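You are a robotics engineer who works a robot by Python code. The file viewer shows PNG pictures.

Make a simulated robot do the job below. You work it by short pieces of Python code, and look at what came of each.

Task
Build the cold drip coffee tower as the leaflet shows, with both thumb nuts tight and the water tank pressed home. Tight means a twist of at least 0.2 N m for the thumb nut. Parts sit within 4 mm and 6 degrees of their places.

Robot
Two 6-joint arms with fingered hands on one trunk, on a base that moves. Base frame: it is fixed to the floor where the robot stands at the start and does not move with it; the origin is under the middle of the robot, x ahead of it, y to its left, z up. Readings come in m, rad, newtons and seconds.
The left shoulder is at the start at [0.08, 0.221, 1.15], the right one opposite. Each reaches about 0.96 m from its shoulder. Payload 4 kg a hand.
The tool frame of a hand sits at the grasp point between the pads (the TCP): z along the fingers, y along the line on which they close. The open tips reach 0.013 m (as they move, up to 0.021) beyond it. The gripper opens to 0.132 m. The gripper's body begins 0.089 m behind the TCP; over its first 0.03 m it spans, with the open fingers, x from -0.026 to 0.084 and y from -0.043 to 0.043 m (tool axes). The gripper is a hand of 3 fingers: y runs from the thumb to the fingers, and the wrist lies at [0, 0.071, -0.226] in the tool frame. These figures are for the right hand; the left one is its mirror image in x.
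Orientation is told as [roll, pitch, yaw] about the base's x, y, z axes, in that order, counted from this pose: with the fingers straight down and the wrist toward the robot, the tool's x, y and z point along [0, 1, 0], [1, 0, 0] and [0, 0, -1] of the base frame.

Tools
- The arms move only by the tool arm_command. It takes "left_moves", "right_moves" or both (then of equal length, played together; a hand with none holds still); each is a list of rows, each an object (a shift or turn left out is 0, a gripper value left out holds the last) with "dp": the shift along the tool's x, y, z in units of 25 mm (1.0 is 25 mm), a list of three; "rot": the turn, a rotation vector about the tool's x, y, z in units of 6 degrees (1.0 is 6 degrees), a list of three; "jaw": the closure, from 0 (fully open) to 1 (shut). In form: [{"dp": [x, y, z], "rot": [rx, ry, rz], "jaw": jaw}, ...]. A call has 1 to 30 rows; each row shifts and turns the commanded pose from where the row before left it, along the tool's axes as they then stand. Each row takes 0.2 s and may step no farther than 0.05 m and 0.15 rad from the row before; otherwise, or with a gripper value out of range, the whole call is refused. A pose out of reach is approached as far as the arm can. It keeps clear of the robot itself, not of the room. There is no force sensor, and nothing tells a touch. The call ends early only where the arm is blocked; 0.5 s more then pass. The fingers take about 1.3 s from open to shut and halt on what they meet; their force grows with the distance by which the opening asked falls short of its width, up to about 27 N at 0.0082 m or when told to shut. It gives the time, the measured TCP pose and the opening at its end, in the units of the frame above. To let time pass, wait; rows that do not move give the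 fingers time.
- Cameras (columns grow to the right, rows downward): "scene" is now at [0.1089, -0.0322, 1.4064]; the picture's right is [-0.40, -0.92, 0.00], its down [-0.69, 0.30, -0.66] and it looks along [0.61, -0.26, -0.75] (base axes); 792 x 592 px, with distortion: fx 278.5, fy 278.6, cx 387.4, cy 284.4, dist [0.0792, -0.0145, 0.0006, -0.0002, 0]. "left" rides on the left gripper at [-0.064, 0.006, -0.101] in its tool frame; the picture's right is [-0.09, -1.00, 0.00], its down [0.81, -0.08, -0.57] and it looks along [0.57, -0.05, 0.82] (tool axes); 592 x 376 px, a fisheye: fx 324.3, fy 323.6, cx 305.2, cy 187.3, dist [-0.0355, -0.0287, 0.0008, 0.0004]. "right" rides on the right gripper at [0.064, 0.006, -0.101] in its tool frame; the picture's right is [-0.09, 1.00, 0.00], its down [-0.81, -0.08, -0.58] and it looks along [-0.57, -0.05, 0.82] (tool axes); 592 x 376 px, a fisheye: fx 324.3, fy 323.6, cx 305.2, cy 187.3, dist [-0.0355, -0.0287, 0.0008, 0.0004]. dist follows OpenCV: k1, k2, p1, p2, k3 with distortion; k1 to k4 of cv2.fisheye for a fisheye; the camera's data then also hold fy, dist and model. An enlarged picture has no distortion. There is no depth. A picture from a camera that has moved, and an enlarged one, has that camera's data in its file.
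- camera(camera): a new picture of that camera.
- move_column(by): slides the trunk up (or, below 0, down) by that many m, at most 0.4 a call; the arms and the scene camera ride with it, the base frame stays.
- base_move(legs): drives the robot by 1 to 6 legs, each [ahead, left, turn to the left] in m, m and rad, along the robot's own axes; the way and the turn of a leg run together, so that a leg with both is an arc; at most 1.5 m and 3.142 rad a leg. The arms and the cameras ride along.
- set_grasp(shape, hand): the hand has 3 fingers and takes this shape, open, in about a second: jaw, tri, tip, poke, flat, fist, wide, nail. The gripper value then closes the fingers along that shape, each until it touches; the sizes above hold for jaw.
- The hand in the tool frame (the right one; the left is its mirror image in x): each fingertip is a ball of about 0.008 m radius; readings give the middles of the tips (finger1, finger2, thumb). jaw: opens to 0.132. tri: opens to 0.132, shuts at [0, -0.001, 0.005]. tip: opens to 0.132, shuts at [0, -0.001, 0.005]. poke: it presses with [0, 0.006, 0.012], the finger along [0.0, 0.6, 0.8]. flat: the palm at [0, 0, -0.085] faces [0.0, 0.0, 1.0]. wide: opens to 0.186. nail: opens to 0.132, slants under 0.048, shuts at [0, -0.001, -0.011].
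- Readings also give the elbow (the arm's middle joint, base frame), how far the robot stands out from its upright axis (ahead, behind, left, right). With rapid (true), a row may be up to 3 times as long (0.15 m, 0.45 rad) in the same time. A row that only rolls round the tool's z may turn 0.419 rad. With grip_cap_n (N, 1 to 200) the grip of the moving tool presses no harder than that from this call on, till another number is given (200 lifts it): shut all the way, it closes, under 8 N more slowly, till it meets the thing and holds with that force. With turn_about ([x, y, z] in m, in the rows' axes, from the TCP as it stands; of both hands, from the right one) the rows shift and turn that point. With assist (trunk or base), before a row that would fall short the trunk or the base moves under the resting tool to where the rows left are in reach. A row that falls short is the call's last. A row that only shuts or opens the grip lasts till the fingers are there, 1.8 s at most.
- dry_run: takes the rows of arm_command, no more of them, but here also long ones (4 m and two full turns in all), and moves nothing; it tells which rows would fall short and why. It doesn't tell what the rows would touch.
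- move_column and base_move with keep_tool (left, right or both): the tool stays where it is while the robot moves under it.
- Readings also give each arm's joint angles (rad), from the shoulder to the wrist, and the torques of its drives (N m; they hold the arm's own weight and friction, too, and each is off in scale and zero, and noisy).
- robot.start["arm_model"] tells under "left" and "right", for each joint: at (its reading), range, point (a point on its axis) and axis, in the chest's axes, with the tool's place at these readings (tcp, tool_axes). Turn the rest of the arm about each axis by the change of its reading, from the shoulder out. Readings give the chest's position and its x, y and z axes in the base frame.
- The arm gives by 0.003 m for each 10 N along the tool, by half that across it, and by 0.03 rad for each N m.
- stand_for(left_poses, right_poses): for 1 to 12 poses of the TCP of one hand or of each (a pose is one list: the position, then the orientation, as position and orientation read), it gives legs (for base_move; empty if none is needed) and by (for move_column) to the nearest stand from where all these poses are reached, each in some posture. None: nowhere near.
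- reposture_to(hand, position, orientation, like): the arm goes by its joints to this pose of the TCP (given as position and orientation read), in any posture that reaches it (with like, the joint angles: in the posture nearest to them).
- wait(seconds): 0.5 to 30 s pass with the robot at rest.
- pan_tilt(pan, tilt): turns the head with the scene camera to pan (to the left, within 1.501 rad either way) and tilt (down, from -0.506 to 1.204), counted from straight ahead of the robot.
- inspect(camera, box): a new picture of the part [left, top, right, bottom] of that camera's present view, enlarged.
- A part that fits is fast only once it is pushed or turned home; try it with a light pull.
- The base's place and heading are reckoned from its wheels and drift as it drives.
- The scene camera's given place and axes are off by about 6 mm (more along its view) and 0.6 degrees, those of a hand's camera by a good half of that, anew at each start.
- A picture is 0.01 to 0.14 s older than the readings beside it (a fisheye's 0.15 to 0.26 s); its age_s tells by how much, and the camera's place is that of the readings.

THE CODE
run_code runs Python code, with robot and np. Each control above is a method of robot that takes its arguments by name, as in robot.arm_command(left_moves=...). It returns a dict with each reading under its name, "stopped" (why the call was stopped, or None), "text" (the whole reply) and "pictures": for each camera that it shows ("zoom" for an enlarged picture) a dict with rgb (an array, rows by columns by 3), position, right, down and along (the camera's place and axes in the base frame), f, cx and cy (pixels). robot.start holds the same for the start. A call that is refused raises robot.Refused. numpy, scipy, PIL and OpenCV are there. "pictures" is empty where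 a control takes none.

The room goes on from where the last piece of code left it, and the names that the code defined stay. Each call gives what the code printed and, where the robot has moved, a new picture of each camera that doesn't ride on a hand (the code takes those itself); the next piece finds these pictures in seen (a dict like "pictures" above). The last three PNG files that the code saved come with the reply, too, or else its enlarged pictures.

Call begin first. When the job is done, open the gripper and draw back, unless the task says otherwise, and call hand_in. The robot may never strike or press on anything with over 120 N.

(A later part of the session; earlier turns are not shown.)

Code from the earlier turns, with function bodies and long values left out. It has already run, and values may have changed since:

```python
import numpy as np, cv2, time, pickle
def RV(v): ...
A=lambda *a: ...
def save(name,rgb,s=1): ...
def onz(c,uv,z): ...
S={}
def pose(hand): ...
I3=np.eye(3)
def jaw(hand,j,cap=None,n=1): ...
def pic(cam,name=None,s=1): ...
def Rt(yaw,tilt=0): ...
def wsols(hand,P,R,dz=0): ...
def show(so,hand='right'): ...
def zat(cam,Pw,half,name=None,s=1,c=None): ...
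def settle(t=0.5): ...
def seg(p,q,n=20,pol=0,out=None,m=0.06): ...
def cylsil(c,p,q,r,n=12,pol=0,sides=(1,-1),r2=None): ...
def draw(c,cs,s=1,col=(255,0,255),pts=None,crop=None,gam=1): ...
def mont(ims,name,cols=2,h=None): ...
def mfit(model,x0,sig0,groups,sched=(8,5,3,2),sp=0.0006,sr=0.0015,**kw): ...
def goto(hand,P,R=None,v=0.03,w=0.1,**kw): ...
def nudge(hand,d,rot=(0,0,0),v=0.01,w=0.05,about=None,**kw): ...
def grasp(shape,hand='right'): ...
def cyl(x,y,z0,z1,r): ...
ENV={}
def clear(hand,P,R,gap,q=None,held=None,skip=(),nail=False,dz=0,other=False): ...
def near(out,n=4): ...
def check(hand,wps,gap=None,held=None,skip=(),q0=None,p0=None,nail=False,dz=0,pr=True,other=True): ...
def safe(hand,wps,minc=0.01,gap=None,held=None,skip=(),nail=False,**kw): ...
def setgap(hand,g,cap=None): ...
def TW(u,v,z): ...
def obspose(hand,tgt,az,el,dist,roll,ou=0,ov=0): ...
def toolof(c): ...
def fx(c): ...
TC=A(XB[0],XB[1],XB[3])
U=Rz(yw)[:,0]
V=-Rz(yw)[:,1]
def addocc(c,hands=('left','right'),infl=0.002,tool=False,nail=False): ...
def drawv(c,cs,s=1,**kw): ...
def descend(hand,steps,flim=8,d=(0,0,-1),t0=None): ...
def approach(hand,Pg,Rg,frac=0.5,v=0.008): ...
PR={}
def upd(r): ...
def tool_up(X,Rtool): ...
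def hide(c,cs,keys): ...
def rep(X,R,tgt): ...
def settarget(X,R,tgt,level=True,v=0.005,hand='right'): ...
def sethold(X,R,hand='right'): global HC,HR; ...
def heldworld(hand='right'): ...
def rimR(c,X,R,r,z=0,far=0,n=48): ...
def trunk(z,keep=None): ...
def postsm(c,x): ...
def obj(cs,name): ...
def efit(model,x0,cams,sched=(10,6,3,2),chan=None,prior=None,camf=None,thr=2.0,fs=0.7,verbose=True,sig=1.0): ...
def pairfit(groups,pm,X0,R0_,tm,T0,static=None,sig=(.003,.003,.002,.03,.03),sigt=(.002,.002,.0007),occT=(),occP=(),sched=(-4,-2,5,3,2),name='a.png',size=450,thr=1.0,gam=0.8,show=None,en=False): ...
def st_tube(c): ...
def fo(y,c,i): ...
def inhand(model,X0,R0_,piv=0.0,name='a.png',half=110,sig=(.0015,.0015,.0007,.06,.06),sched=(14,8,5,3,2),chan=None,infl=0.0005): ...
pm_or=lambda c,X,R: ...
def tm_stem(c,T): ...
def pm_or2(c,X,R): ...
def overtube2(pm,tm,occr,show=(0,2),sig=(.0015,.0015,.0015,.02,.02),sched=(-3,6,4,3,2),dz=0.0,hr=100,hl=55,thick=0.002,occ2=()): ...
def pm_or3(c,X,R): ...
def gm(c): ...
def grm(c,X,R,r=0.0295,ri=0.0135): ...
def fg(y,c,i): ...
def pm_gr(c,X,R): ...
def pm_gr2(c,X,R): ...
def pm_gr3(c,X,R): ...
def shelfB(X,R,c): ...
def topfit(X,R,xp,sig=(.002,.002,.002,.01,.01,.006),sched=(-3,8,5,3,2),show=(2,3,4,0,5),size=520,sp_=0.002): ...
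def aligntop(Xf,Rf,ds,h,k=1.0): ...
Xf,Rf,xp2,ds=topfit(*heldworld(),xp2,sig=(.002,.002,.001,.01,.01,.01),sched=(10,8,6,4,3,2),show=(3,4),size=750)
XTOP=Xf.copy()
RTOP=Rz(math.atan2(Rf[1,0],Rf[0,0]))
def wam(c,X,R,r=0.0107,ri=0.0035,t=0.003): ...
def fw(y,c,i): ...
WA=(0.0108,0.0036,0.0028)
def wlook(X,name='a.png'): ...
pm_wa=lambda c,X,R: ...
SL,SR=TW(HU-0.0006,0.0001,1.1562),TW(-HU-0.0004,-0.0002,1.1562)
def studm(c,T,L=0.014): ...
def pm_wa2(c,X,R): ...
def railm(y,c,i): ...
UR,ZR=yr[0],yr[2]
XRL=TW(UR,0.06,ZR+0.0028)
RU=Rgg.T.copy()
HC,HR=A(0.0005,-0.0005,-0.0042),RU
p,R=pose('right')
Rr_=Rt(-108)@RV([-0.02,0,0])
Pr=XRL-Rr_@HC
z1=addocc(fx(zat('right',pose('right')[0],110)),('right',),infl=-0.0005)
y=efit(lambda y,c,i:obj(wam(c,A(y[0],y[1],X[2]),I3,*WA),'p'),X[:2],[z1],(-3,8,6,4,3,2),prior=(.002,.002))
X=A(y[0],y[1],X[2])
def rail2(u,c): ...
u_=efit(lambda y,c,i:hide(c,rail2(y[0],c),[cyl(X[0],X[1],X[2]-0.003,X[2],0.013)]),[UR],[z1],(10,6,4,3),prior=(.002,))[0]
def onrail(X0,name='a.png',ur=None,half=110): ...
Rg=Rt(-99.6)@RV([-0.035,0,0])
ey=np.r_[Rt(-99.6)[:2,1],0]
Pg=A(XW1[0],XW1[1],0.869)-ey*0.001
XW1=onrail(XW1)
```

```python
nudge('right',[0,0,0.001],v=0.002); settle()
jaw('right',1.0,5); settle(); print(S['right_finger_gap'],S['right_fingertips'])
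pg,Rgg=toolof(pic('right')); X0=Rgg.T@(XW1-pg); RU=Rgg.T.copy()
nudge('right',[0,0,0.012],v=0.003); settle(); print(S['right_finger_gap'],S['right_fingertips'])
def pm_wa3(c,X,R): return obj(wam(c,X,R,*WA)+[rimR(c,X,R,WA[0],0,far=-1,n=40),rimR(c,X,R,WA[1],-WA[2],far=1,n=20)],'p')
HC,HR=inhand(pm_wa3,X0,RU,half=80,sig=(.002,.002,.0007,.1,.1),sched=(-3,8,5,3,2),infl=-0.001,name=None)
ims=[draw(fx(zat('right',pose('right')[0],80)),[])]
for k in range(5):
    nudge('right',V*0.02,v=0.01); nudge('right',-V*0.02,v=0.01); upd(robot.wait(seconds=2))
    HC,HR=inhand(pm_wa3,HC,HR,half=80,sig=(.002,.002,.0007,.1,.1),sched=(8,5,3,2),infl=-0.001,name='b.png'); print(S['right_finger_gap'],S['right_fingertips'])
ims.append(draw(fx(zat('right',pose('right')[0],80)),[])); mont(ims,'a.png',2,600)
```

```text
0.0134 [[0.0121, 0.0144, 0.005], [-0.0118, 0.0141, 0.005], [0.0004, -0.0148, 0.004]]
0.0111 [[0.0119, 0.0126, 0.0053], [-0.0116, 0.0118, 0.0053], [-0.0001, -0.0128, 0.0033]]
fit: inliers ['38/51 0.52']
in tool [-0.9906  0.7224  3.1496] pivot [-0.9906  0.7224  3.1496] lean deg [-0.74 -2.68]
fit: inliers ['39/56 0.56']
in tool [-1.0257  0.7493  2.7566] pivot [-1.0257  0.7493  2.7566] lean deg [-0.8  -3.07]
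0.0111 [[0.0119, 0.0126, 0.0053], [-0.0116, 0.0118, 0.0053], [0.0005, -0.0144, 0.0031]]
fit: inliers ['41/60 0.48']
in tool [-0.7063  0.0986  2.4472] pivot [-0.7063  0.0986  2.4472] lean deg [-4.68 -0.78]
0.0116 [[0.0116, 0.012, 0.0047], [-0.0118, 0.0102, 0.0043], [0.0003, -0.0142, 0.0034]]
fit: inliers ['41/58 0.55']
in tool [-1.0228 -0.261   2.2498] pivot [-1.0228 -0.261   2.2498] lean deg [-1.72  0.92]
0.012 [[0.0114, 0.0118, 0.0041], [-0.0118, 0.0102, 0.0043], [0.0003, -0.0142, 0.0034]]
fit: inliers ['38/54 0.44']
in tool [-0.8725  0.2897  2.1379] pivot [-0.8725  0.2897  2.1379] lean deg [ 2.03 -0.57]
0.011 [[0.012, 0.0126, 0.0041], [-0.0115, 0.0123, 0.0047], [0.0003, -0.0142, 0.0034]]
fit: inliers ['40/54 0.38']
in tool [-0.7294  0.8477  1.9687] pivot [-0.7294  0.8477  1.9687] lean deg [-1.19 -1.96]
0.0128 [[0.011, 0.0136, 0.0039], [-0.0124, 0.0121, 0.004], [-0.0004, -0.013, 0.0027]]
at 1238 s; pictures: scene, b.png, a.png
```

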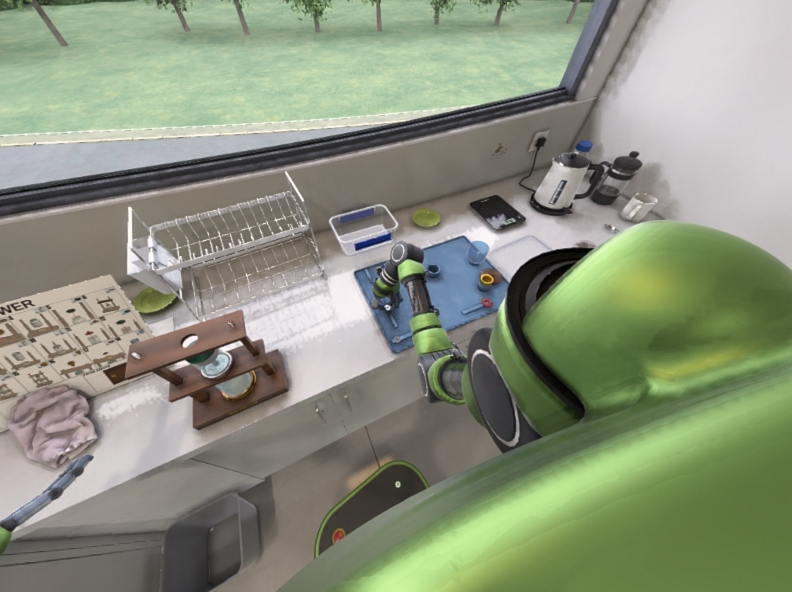

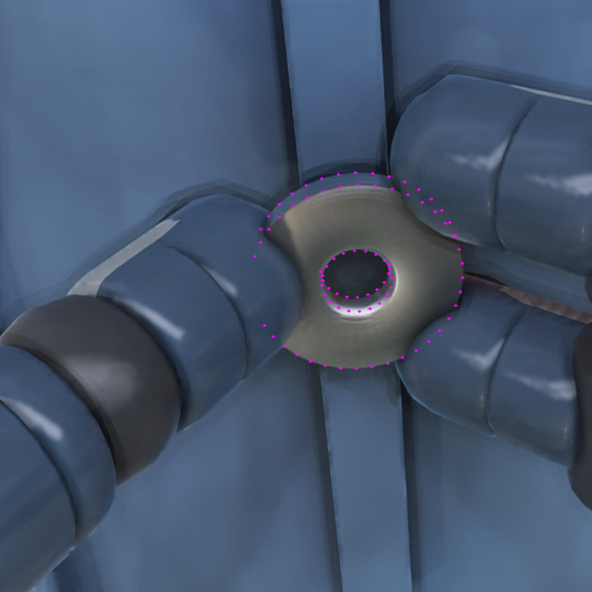

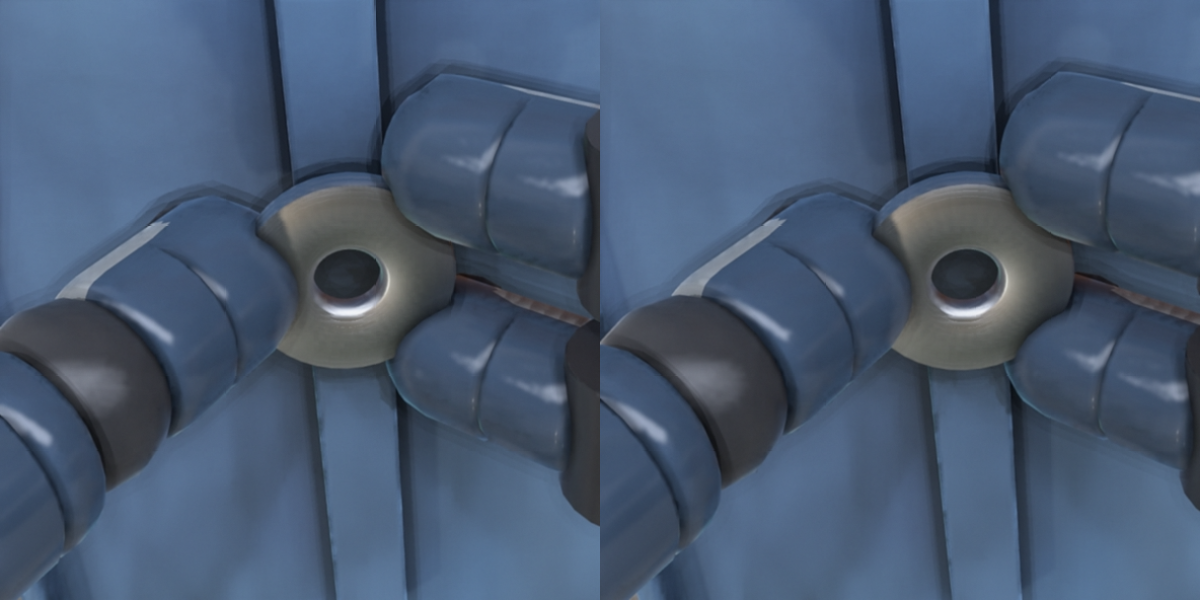

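```python
nudge('right',[0,0,-0.005],v=0.003); jaw('right',1.0,2.5); settle()
for k in range(5):
    nudge('right',V*0.02,v=0.01); nudge('right',-V*0.02,v=0.01); upd(robot.wait(seconds=1))
    HC,HR=inhand(pm_wa3,HC,HR,half=80,sig=(.002,.002,.0007,.1,.1),sched=(8,5,3,2),infl=-0.001,name='b.png'); print(S['right_finger_gap'],S['right_fingertips'])
```

```text
fit: inliers ['43/57 0.37']
in tool [-0.4931  0.2148  2.2001] pivot [-0.4931  0.2148  2.2001] lean deg [-1.68 -1.21]
0.0117 [[0.0118, 0.0134, 0.0051], [-0.0125, 0.012, 0.0056], [0.0, -0.0143, 0.0042]]
fit: inliers ['45/58 0.33']
in tool [-0.544   0.2093  2.296 ] pivot [-0.544   0.2093  2.296 ] lean deg [-1.79 -1.01]
0.0117 [[0.0118, 0.0134, 0.0051], [-0.0125, 0.012, 0.0056], [0.0, -0.0143, 0.0042]]
fit: inliers ['46/59 0.39']
in tool [-0.5383  0.2437  2.2572] pivot [-0.5383  0.2437  2.2572] lean deg [-1.82 -1.15]
0.0117 [[0.0118, 0.0134, 0.0051], [-0.0125, 0.012, 0.0056], [0.0, -0.0143, 0.0042]]
fit: inliers ['46/60 0.35']
in tool [-0.5037  0.2538  2.2514] pivot [-0.5037  0.2538  2.2514] lean deg [-1.73 -1.38]
0.0117 [[0.0118, 0.0134, 0.0051], [-0.0125, 0.012, 0.0056], [0.0, -0.0143, 0.0042]]
fit: inliers ['42/61 0.46']
in tool [-0.6019  0.0791  2.3333] pivot [-0.6019  0.0791  2.3333] lean deg [ 0.8  -0.66]
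0.0111 [[0.012, 0.013, 0.0043], [-0.012, 0.0122, 0.0045], [0.0003, -0.0155, 0.0035]]
at 1254 s; pictures: scene, b.png
```

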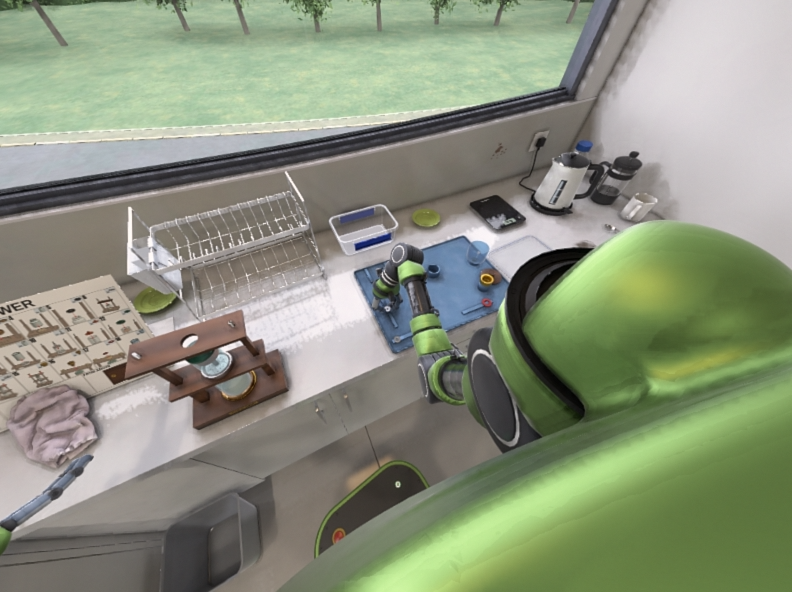

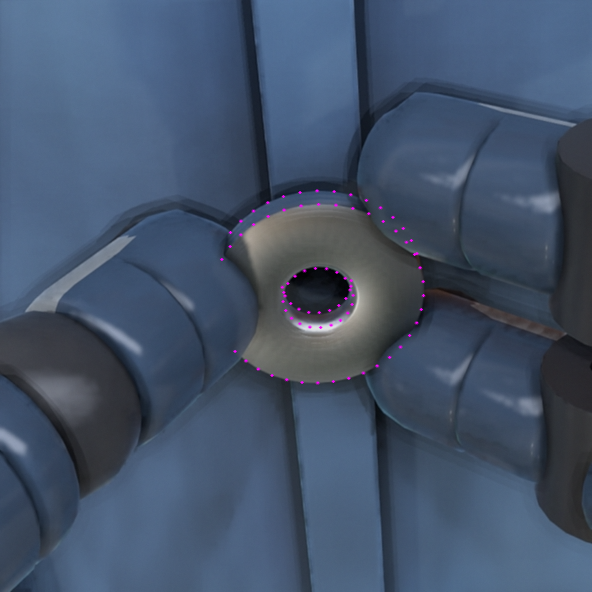

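```python
nudge('right',[0,0,0.02],v=0.008)
p,R=pose('right'); safe('right',[(A(0.58,-0.3,0.92),Rt(-135))],minc=0.01,v=0.02,w=0.06)
trunk(1.575,'left'); settle(); print(pose('right')[0],S['right_fingertips'])
Po,Ro=obspose('left',SL,128,-14,0.26,-120,0,5)
safe('left',[(Po,Ro)],minc=0.03)
wps=[(A(0.62,-0.1,1.2),Rt(-135)),tool_up(SR+A(0.01,0,0.04),Rt(-115)),tool_up(SL+A(0,0,0.035),Rt(-90)),tool_up(SL+A(0,0,0.012),Rt(-90))]
s=check('right',wps)
```

```text
path err 0.0000 margin 0.14 jump 0.06 minq1 0.25 q [ 0.29  0.25  0.    1.65  0.6  -1.53  2.16] | rail1 22.2(f2d0), rimL 26.1(thd0), tray 30.4(thd0), counter 32.9(thd0)
[ 0.5779 -0.2998  1.0722] [[0.012, 0.013, 0.0043], [-0.012, 0.0122, 0.0045], [0.0003, -0.0155, 0.0035]]
path err 0.0000 margin 0.59 jump 0.06 minq1 -0.15 q [ 0.75 -0.15  0.    1.49  2.28 -1.13  1.54] | midS 82.0(f1d0), PL2 96.9(f1d0), topS 98.1(f1d0), PL1 111.7(f1d0)
path err 0.0000 margin 0.36 jump 0.09 minq1 0.25 q [-0.65  0.77  0.    1.11  0.54 -1.44  2.28] | PL3 5.6(thd0), topS 17.9(thd0), PL2 27.6(thd0), PR3 29.9(f2d0)
at 1263 s; pictures: scene
```

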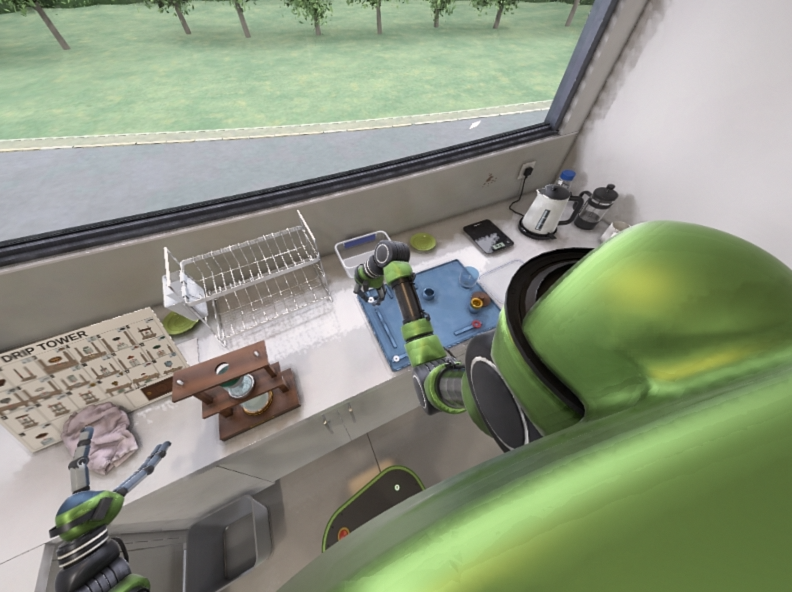

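```python
wps=[(A(0.62,-0.1,1.2),Rt(-135)),tool_up(SR+A(0.01,0,0.04),Rt(-120)),tool_up(SL+A(0,0,0.035),Rt(-115)),tool_up(SL+A(0,0,0.014),Rt(-115))]
safe('right',wps[:3],minc=0.012,v=0.02,w=0.06); safe('right',wps[3:],minc=0.004,v=0.006); settle()
print(S['right_fingertips'])
X,R=heldworld()
zl=addocc(fx(zat('left',SL+A(0,0,0.002),30)),infl=-0.0005); zr=addocc(fx(zat('right',SL+A(0,0,0.005),80)),infl=-0.001)
mont([drawv(zr,pm_wa2(zr,X,R)+studm(zr,SL)),np.rot90(drawv(zl,pm_wa2(zl,X,R)+studm(zl,SL),gam=0.8))],'a.png',2,750)
```

```text
path err 0.0000 margin 0.27 jump 0.07 minq1 0.25 q [-0.68  0.73  0.    1.26  0.29 -1.36  2.73] | PL3 25.2(thd0), PR3 30.2(f2d0), topS 40.9(thd0), PL2 50.3(thd0)
path err 0.0000 margin 0.28 jump 0.05 minq1 0.71 q [-0.68  0.71  0.    1.24  0.3  -1.32  2.72] | PL3 7.1(thd0), topS 19.9(thd0), PL2 29.5(thd0), tube 72.0(f1d0)
[[0.012, 0.013, 0.0043], [-0.012, 0.0122, 0.0045], [-0.0003, -0.0135, 0.0032]]
at 1273 s; pictures: scene, a.png
```

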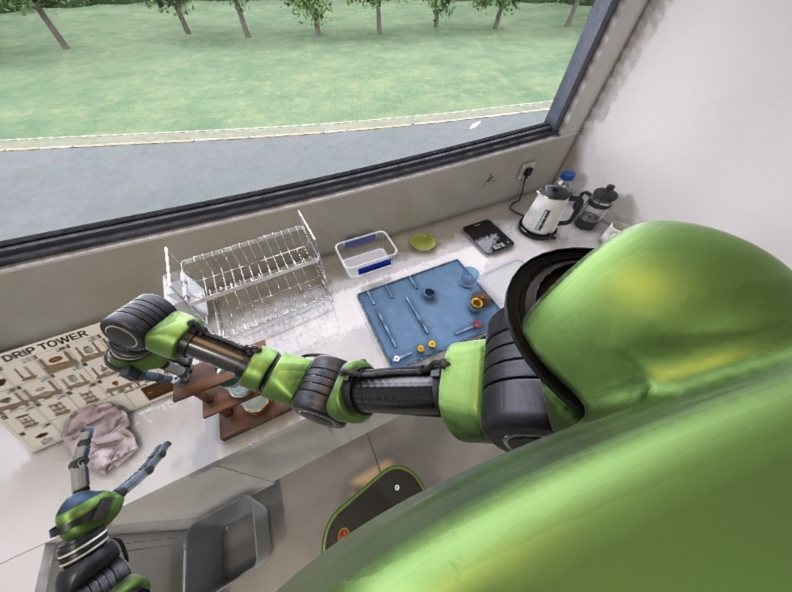

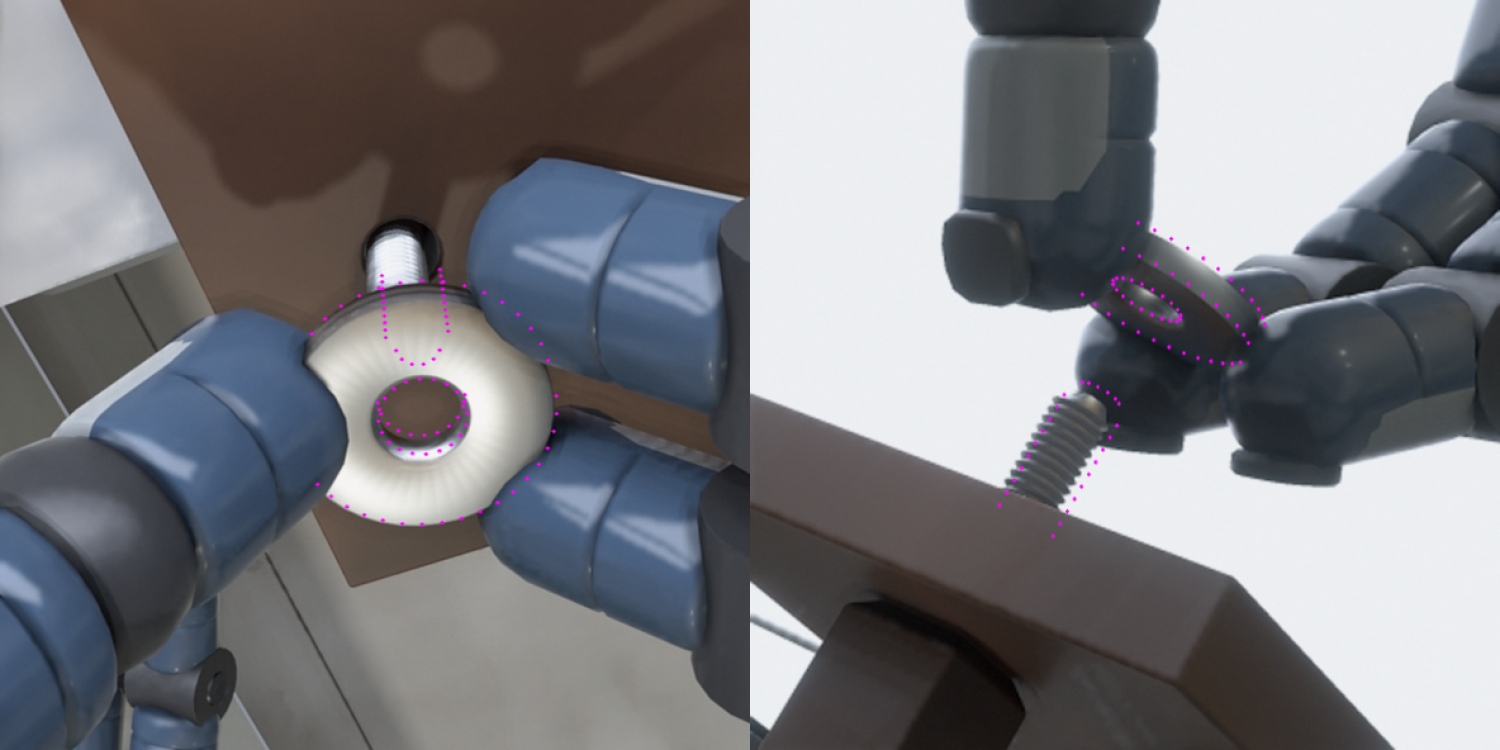

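```python
def st_top(extra_occ=()):
    def f(c):
        sb=ENV['topS']
        return hide(c,shelfB(XTOP,RTOP,c),list(extra_occ))+hide(c,[k for j,k in enumerate(postsm(c,xp2)) if len(k['P'])!=6],[sb,'midS','tube']+list(extra_occ))
    return f
def studm(c,T,L=0.0165):
    cs=cylsil(c,T-A(0,0,L),T-A(0,0,0.0018),0.0027,16)+[rimR(c,T-A(0,0,0.0006),I3,0.002,0,far=1 if c['position'][2]>T[2] else -1,n=12)]
    return cs
def overstud(pm,Sx,occ,sig=(.0015,.0015,.001,.05,.05),sched=(-2,8,5,3,2),show=(0,2),hr=80,hl=30,inflr=-0.001,infll=-0.0003,dzv=0.003,tm=None,X=None,R=None):
    if X is None: X,R=heldworld()
    mid=Sx+A(0,0,dzv); od=occ(X)
    g=[[addocc(zat('right',mid,hr),('right',),infl=inflr),addocc(zat('right',mid,190),('right',),infl=0.002)],[addocc(zat('left',mid,hl),infl=infll),addocc(zat('left',TW(0,0,1.12),140),infl=0.001)]]
    Xf,Rf,Tf=pairfit(g,pm,X,R,studm if tm is None else tm,Sx,static=st_top(od),sig=sig,sigt=(.001,.001,.0005),occT=od+[ENV['topS']],sched=sched,size=750,show=show)
    rep(Xf,Rf,Tf); return Xf,Rf,Tf
occW=lambda X:[cyl(X[0],X[1],X[2]-0.003,X[2],0.0115)]
def pm_wa2(c,X,R):
    r,ri,t=WA
    if c['position'][2]>X[2]: return wam(c,X,R,*WA)+[rimR(c,X,R,ri,-t,far=1,n=20),rimR(c,X,R,r,0,far=-1,n=40)]
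    return [rimR(c,X,R,r,-t,far=0,n=40),rimR(c,X,R,r,0,far=-1,n=40),rimR(c,X,R,ri,-t,far=0,n=20)]
Xf,Rf,Tf=overstud(pm_wa2,SL+U*0.001,occW)
```

```text
fit: inliers ['46/75 0.51', '83/118 0.35', '61/86 0.61', '259/308 0.53']
cams [[0.0, -1.2, 0.8], [-1.3, 0.9, 0.2]] target u,v 84.19 -0.43 z 1.1561
off u,v,z mm [-0.99  1.21 13.53] lean toward u,v deg [-0.35  0.21]
at 1273 s; pictures: a.png
```

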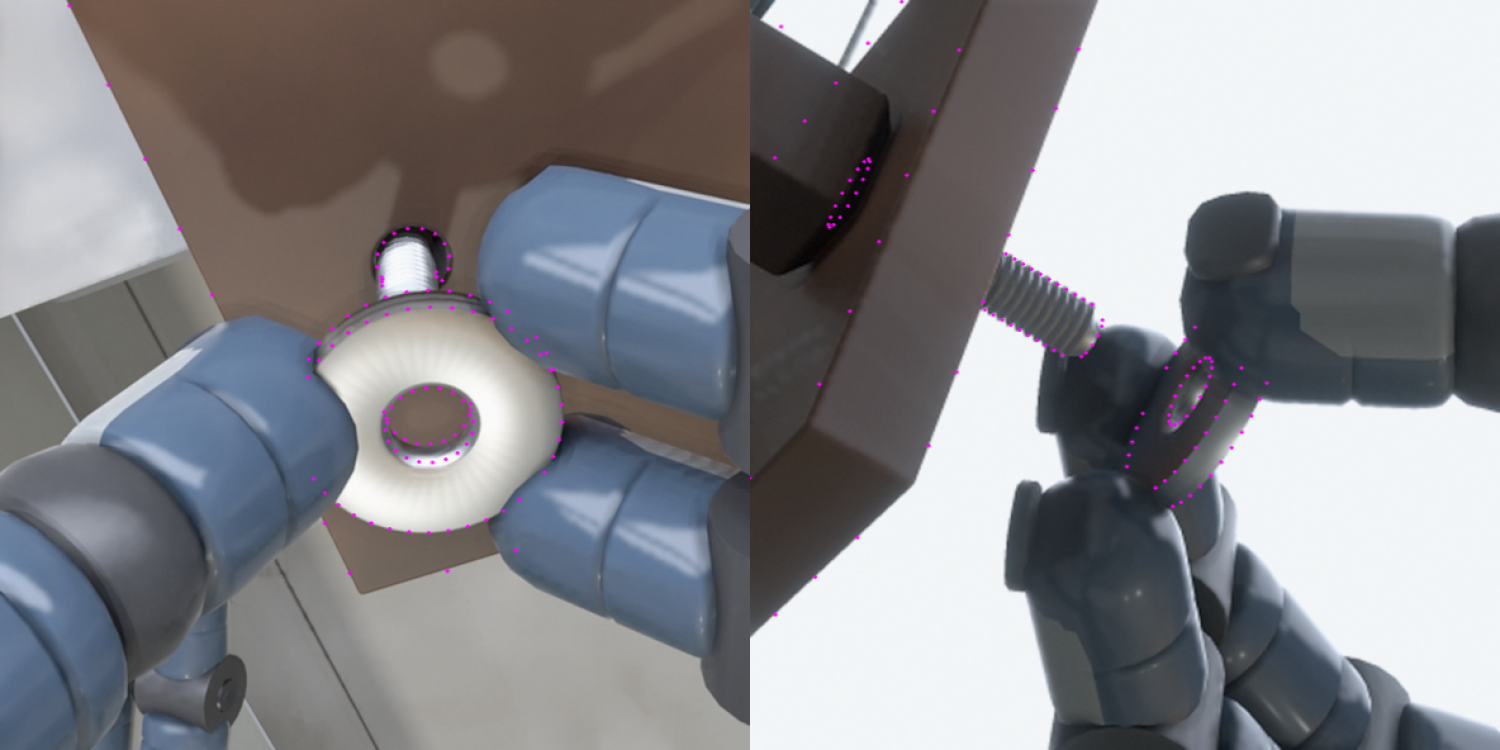

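```python
WA=(0.0108,0.0038,0.0028)
sethold(Xf,Rf); SL=Tf.copy()
settarget(Xf,Rf,Tf+A(0,0,0.005),level=False,v=0.003)
Xf,Rf,Tf=overstud(pm_wa2,SL,occW,sig=(.001,.001,.001,.05,.05),sched=(8,5,3,2)); sethold(Xf,Rf)
```

```text
fit: inliers ['54/74 0.32', '83/100 0.26', '61/84 0.51', '255/301 0.50']
cams [[0.4, -0.2, 0.8], [-1.2, 0.9, 0.1]] target u,v 84.23 -0.45 z 1.1561
off u,v,z mm [-0.12 -0.08  5.21] lean toward u,v deg [-1.41 -0.16]
at 1275 s; pictures: scene, a.png
```

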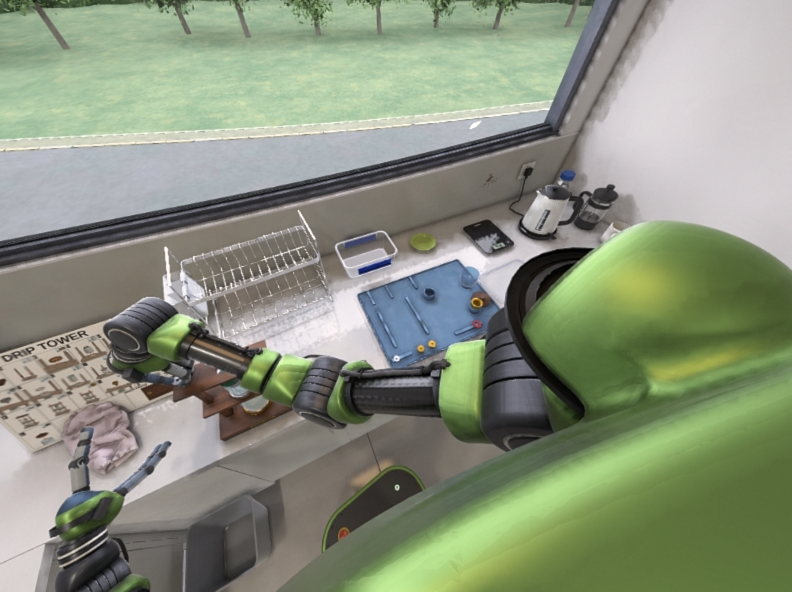

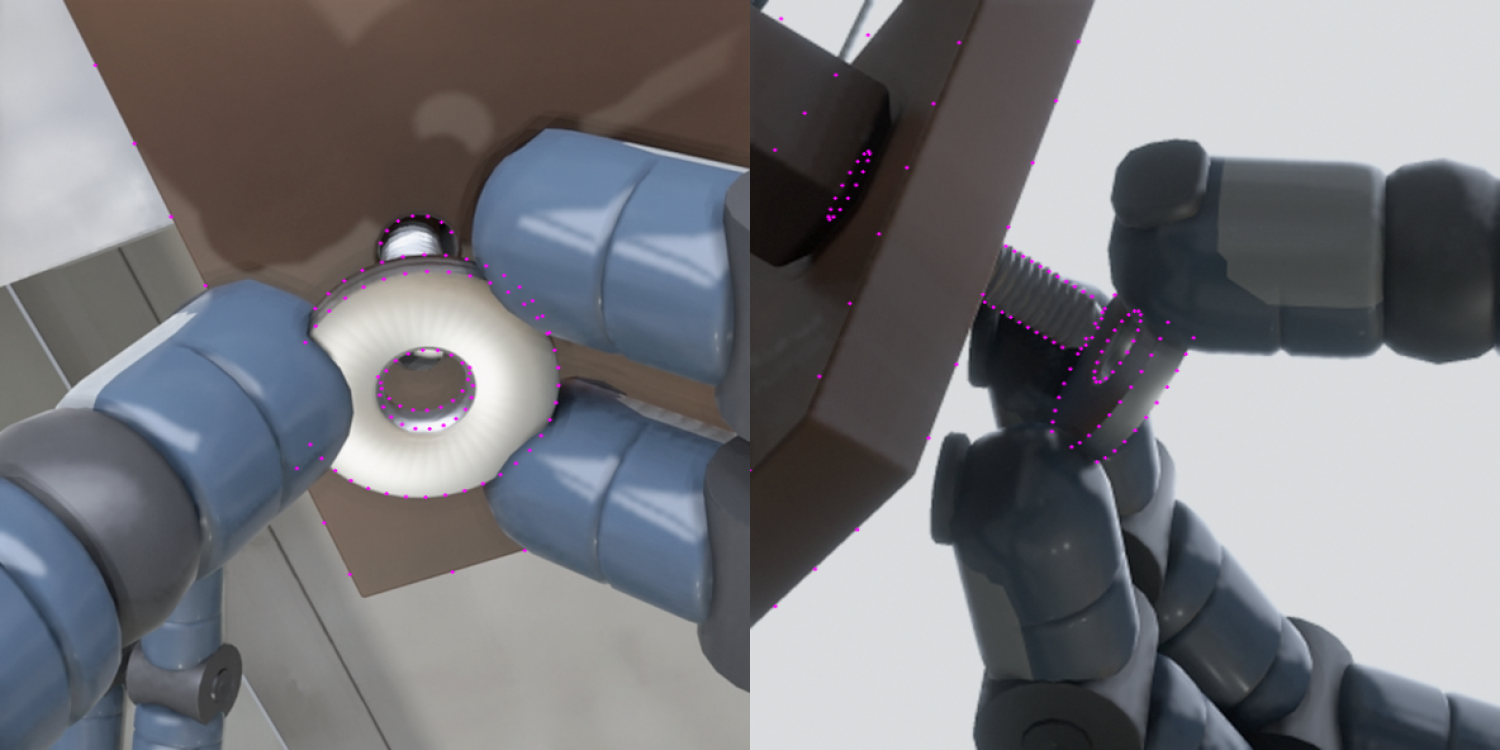

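```python
tot,F=descend('right',[0.002,0.002,0.002,0.0015],flim=2)
Xf,Rf,Tf=overstud(pm_wa2,SL,occW,sig=(.001,.001,.001,.05,.05),sched=(8,5,3,2),dzv=-0.002)
```

```text
cmd 2.0 moved [-0.3  1.4 -0.6] F [-0.1 -0.4  0.9] gap 0.0114
cmd 4.0 moved [ 1.4  1.  -4.2] F [ 0.3  0.5 -0.4] gap 0.0114
cmd 6.0 moved [-0.2  1.2 -6.4] F [-0.1 -0.   0.3] gap 0.0114
cmd 7.5 moved [-0.2  0.4 -9.3] F [ 0.1 -0.2  0.4] gap 0.0114
fit: inliers ['52/82 0.60', '91/107 0.28', '53/79 0.47', '242/285 0.50']
cams [[0.1, -1.0, 1.6], [-1.0, 1.1, -0.0]] target u,v 84.07 -0.19 z 1.1561
off u,v,z mm [-0.44 -0.47 -3.07] lean toward u,v deg [-1.74 -0.  ]
at 1279 s; pictures: scene, a.png
```

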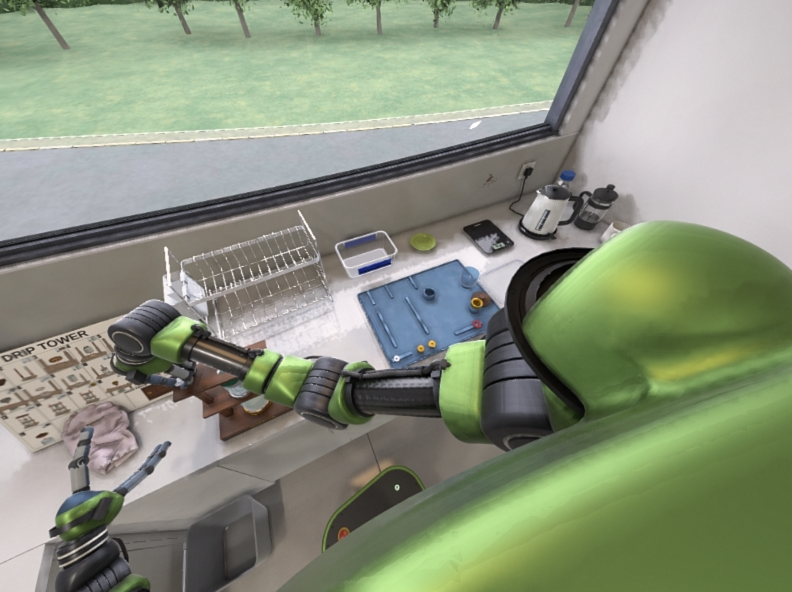

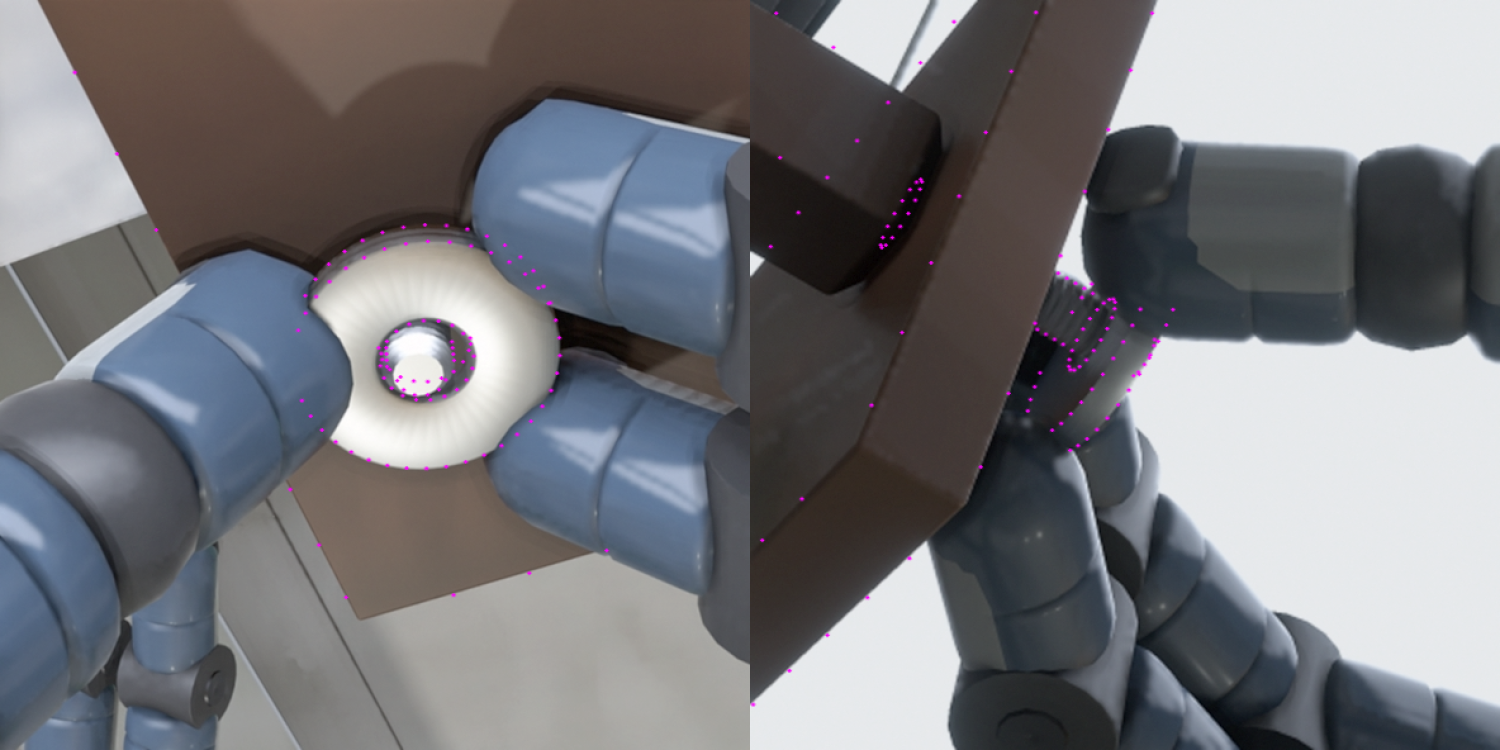

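```python
nudge('right',[0,0,0.0006],v=0.002); setgap('right',0.03); settle(); nudge('right',[0,0,0.035],v=0.008); settle()
Xw=A(SL[0],SL[1],XTOP[2]+0.0028)
z1=addocc(fx(zat('right',Xw,70)),('right',),infl=0.0005)
mont([draw(z1,[]),drawv(z1,wam(z1,Xw,I3,*WA)+studm(z1,SL)),np.rot90(draw(fx(zat('left',SL,30)),[]))],'a.png',3,520)
```

```text
at 1283 s; pictures: scene, a.png
```

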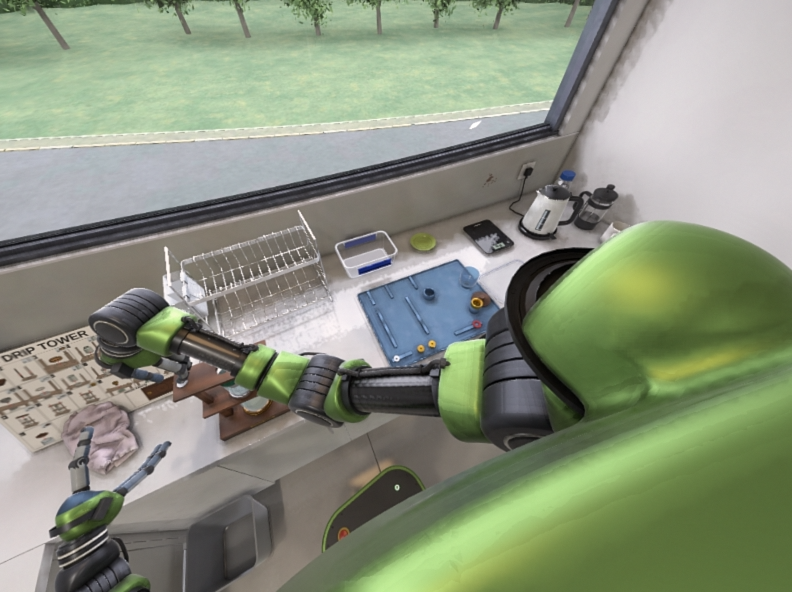

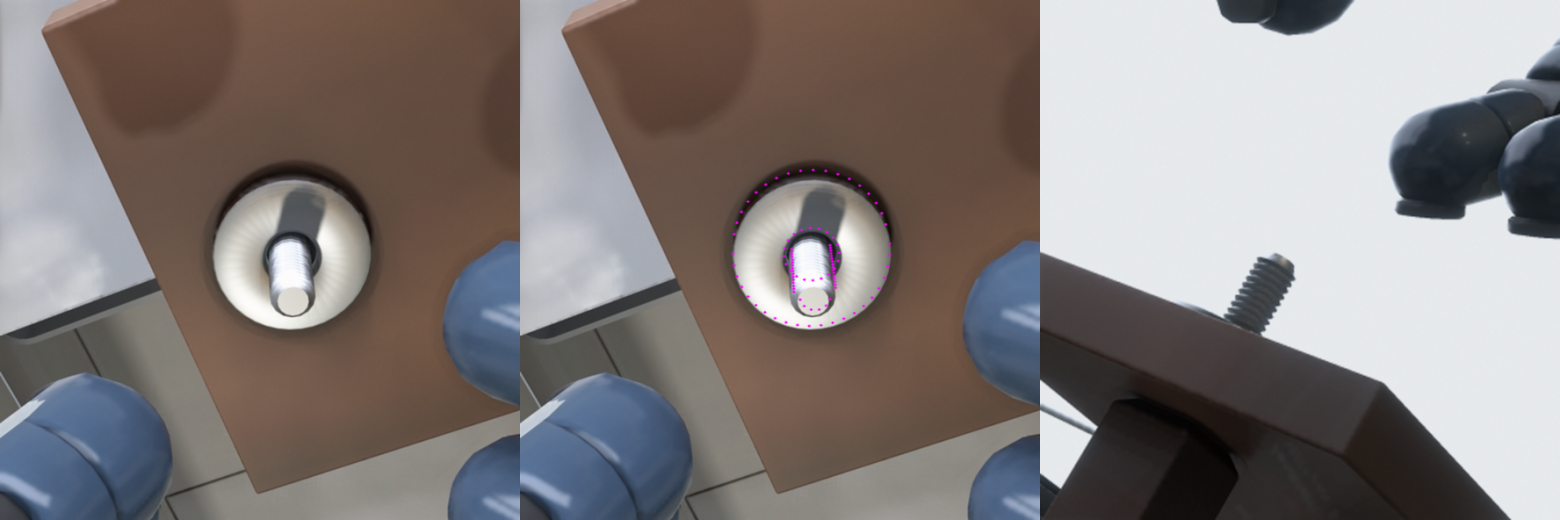

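```python
x=PR['washA']; Xa=x[:3].copy()
safe('right',[(SL+A(0,0,0.05),Rt(-115)),(SR+A(0.01,0,0.05),Rt(-120)),(A(0.58,-0.15,1.19),Rt(-140)),(A(0.5,-0.3,1.05),Rt(-150))],minc=0.012)
trunk(1.5,'left')
gv=[]
for P_,yaw in ((A(0.475,-0.30,0.91),-150),(A(0.43,-0.36,0.91),-175),(A(0.434,-0.31,0.91),176)):
    safe('right',[(P_,Rt(yaw))],minc=0.012); settle(); gv.append([addocc(zat('right',Xa,70),('right',),infl=0.001)])
def fa(y,c,i): return wam(c,y[:3],I3,*WA)+[rimR(c,y[:3],I3,WA[0],0,far=-1,n=40)]
ya,cf,dv=mfit(lambda y,c,i:obj(fa(y,c,i),'p'),Xa,(.003,.003,.004),gv,(-4,8,5,3,2),sp=0.0004,sr=0.0006); print(ya,dv*1000)
mont([drawv(c,fa(ya,c,0)) for c in cf],'a.png',3,520)
```

```text
path err 0.0000 margin 0.26 jump 0.07 minq1 0.00 q [ 0.32  0.    0.    1.91  0.5  -1.42  2.36] | PL3 37.1(thd0), PR3 37.7(f2d0), topS 50.6(thd0), PL2 62.8(thd0)
path err 0.0000 margin 0.63 jump 0.04 minq1 -0.09 q [ 0.34 -0.09  0.    1.8   0.53 -1.26  2.24] | washA 34.9(f2d0), rimL 35.5(f2d0), rail1 36.1(f1d0), tray 43.5(f1d0)
path err 0.0000 margin 0.49 jump 0.04 minq1 -0.19 q [ 0.49 -0.19  0.    1.89  0.39 -1.12  2.51] | nut1 31.8(f1d0), rail1 34.6(thd0), washA 34.8(f2d0), rimL 35.6(thd0)
path err 0.0000 margin 0.11 jump 0.13 minq1 -0.24 q [ 0.29 -0.24  0.    1.94  0.16 -1.02  2.89] | rimN 35.5(f2d0), rimL 35.7(f2d0), washA 36.1(thd0), rail1 37.1(thd0)
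fit: inliers ['0/0 -1.00', '57/74 0.22', '56/72 0.45']
[ 0.4333 -0.3096  0.8626] [[ 0.      0.      0.      0.      0.      0.    ]
 [ 0.0726  0.4801  0.3728  0.2694 -0.0343 -0.0188]
 [-0.0614 -0.4999 -0.3719 -0.2063  0.0206  0.003 ]]
at 1297 s; pictures: scene, a.png
```

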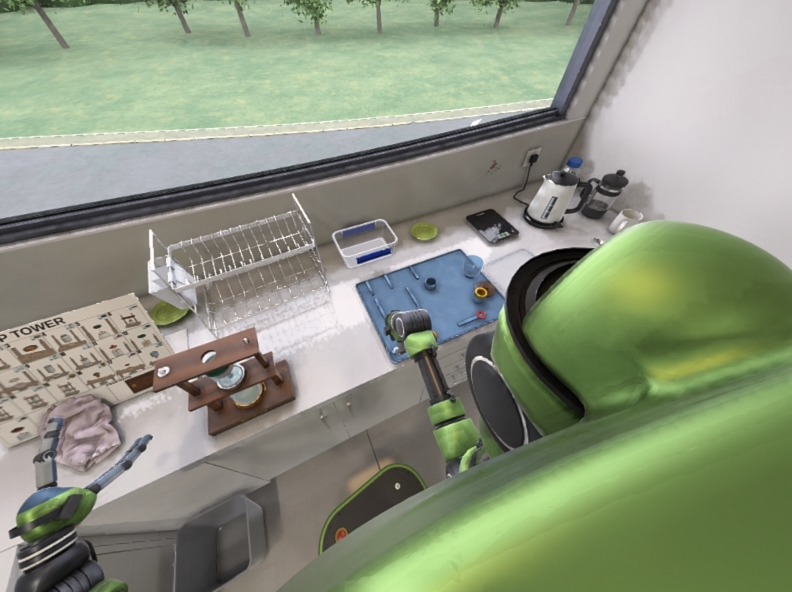

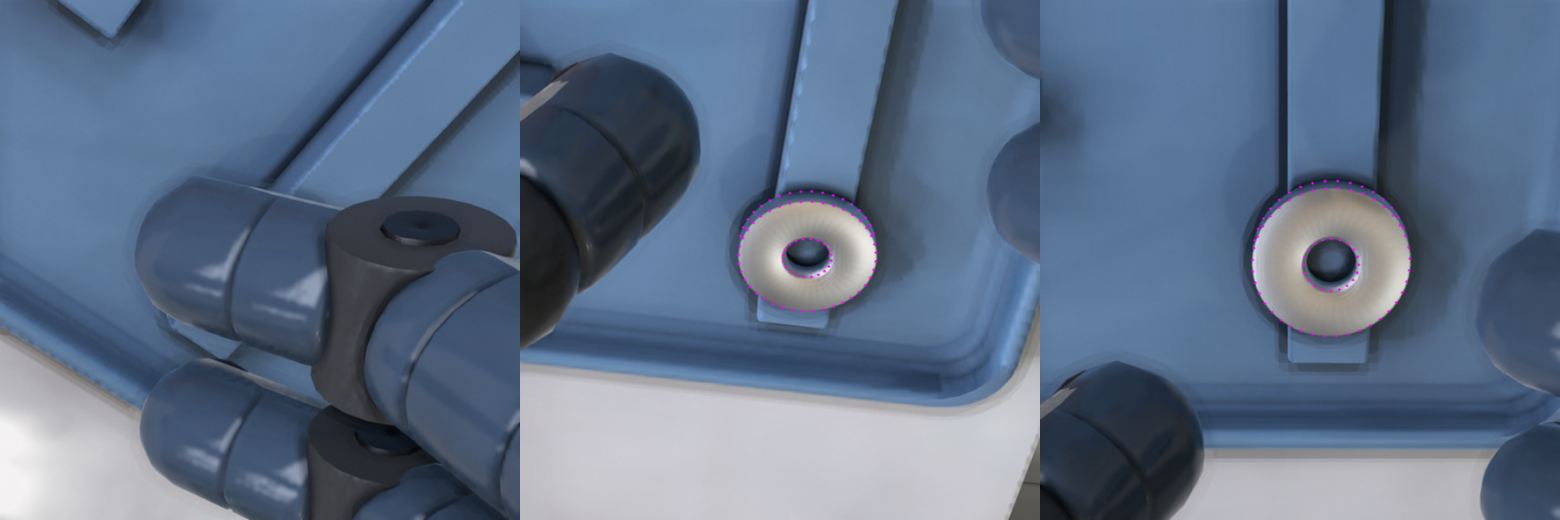

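```python
Xa=ya.copy(); PR['washA']=np.r_[Xa,0.0108]
c=cf[2]; k=592/520
print('rim',[((p-Xa)@U*1000).round(1) for p in onz(c,np.array([[290,390],[290,425],[290,447]])*k,0.8535)],[((p-Xa)@U*1000).round(1) for p in onz(c,np.array([[290,425],[290,447]])*k,0.862)])
print('rail',[((p-Xa)@V*1000).round(1) for p in onz(c,np.array([[248,150],[341,150]])*k,0.8598)])
Rg=Rt(174)@RV([-0.04,0,0]); ey=np.r_[Rt(174)[:2,1],0]
Pg=A(Xa[0],Xa[1],0.869)-ey*0.0003
print(near(clear('right',Pg,Rg,0.027),5), show(wsols('right',Pg,Rg)))
s=check('right',[(Pg+A(0,0,0.03),Rg),(Pg,Rg)],gap=0.027,skip=('washA','tray','counter'))
```

```text
rim [np.float64(24.7), np.float64(31.1), np.float64(35.3)] [np.float64(26.0), np.float64(29.9)]
rail [np.float64(5.8), np.float64(-6.4)]
rimL -0.8(f2d0), rimN 0.3(f2d0), tray 1.6(thd0), washA 2.1(thd0), counter 4.1(thd0) [([0.28, -0.21, 0.0, 1.81, 0.13, -0.95, 2.93], 0.07)]
path err 0.0000 margin 0.06 jump 0.06 minq1 -0.22 q [ 0.28 -0.21  0.    1.81  0.13 -0.95  2.93] | rimL -0.8(f2d0), rimN 0.3(f2d0), rail1 12.4(thd), nut1 66.1(f1d0)
at 1297 s; pictures: none, as the robot has not moved
```

```python
setgap('right',0.025)
Pg=A(Xa[0],Xa[1],0.869)-ey*0.001
goto('right',Pg+A(0,0,0.022),Rg); settle()
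def wlook2(X,name='a.png',half=110):
    z1=addocc(fx(zat('right',X,half)),('right',),infl=0.0005)
    yy=efit(lambda y,c,i:obj(fa(A(y[0],y[1],X[2]),c,i),'p'),X[:2],[z1],(-2,8,6,4,3,2),prior=(.002,.002)); Xn=A(yy[0],yy[1],X[2])
    p,R=toolof(z1); print('washer in tool',(R.T@(Xn-p)*1000).round(1),'tcp',p.round(4),S['right_fingertips']); save(name,drawv(z1,fa(Xn,z1,0))); return Xn
Xa=wlook2(Xa,'b.png'); Pg=A(Xa[0],Xa[1],0.869)-ey*0.001
approach('right',Pg+A(0,0,0.005),Rg)
Xa=wlook2(Xa,'b.png')
tot,F=descend('right',[0.002,0.0015,0.001,0.001,0.001,0.001],flim=1.8)
Xa=wlook2(Xa)
```

```text
fit: inliers ['56/72 0.41']
washer in tool [-1.9 -0.3 28.6] tcp [ 0.4349 -0.3114  0.8912] [[0.012, 0.0199, 0.0048], [-0.0116, 0.0204, 0.0056], [0.0003, -0.0215, 0.0042]]
left to go [-0.8 -0.6  0.3] [0.18 0.04 0.08]
fit: inliers ['56/71 0.43']
washer in tool [ 0.5  1.7 11.2] tcp [ 0.436  -0.3088  0.8737] [[0.012, 0.0199, 0.0048], [-0.0116, 0.0204, 0.0056], [0.0003, -0.0215, 0.0042]]
cmd 2.0 moved [ 0.3 -1.3 -1. ] F [-0.1 -0.1  0.1] gap 0.0261
cmd 3.5 moved [-0.7  1.  -3.1] F [-0.2  0.2  0.6] gap 0.0261
cmd 4.5 moved [-1.1 -0.9 -3.9] F [ 0.4  0.1 -0.2] gap 0.0261
cmd 5.5 moved [-0.9 -0.4 -4.1] F [-0.3 -1.   2. ] gap 0.0262
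fit: inliers ['51/72 0.45']
washer in tool [-0.5  1.8  7.2] tcp [ 0.4362 -0.3099  0.8697] [[0.012, 0.0199, 0.0048], [-0.0116, 0.0204, 0.0056], [-0.0003, -0.0204, 0.0033]]
at 1306 s; pictures: scene, b.png, a.png
```

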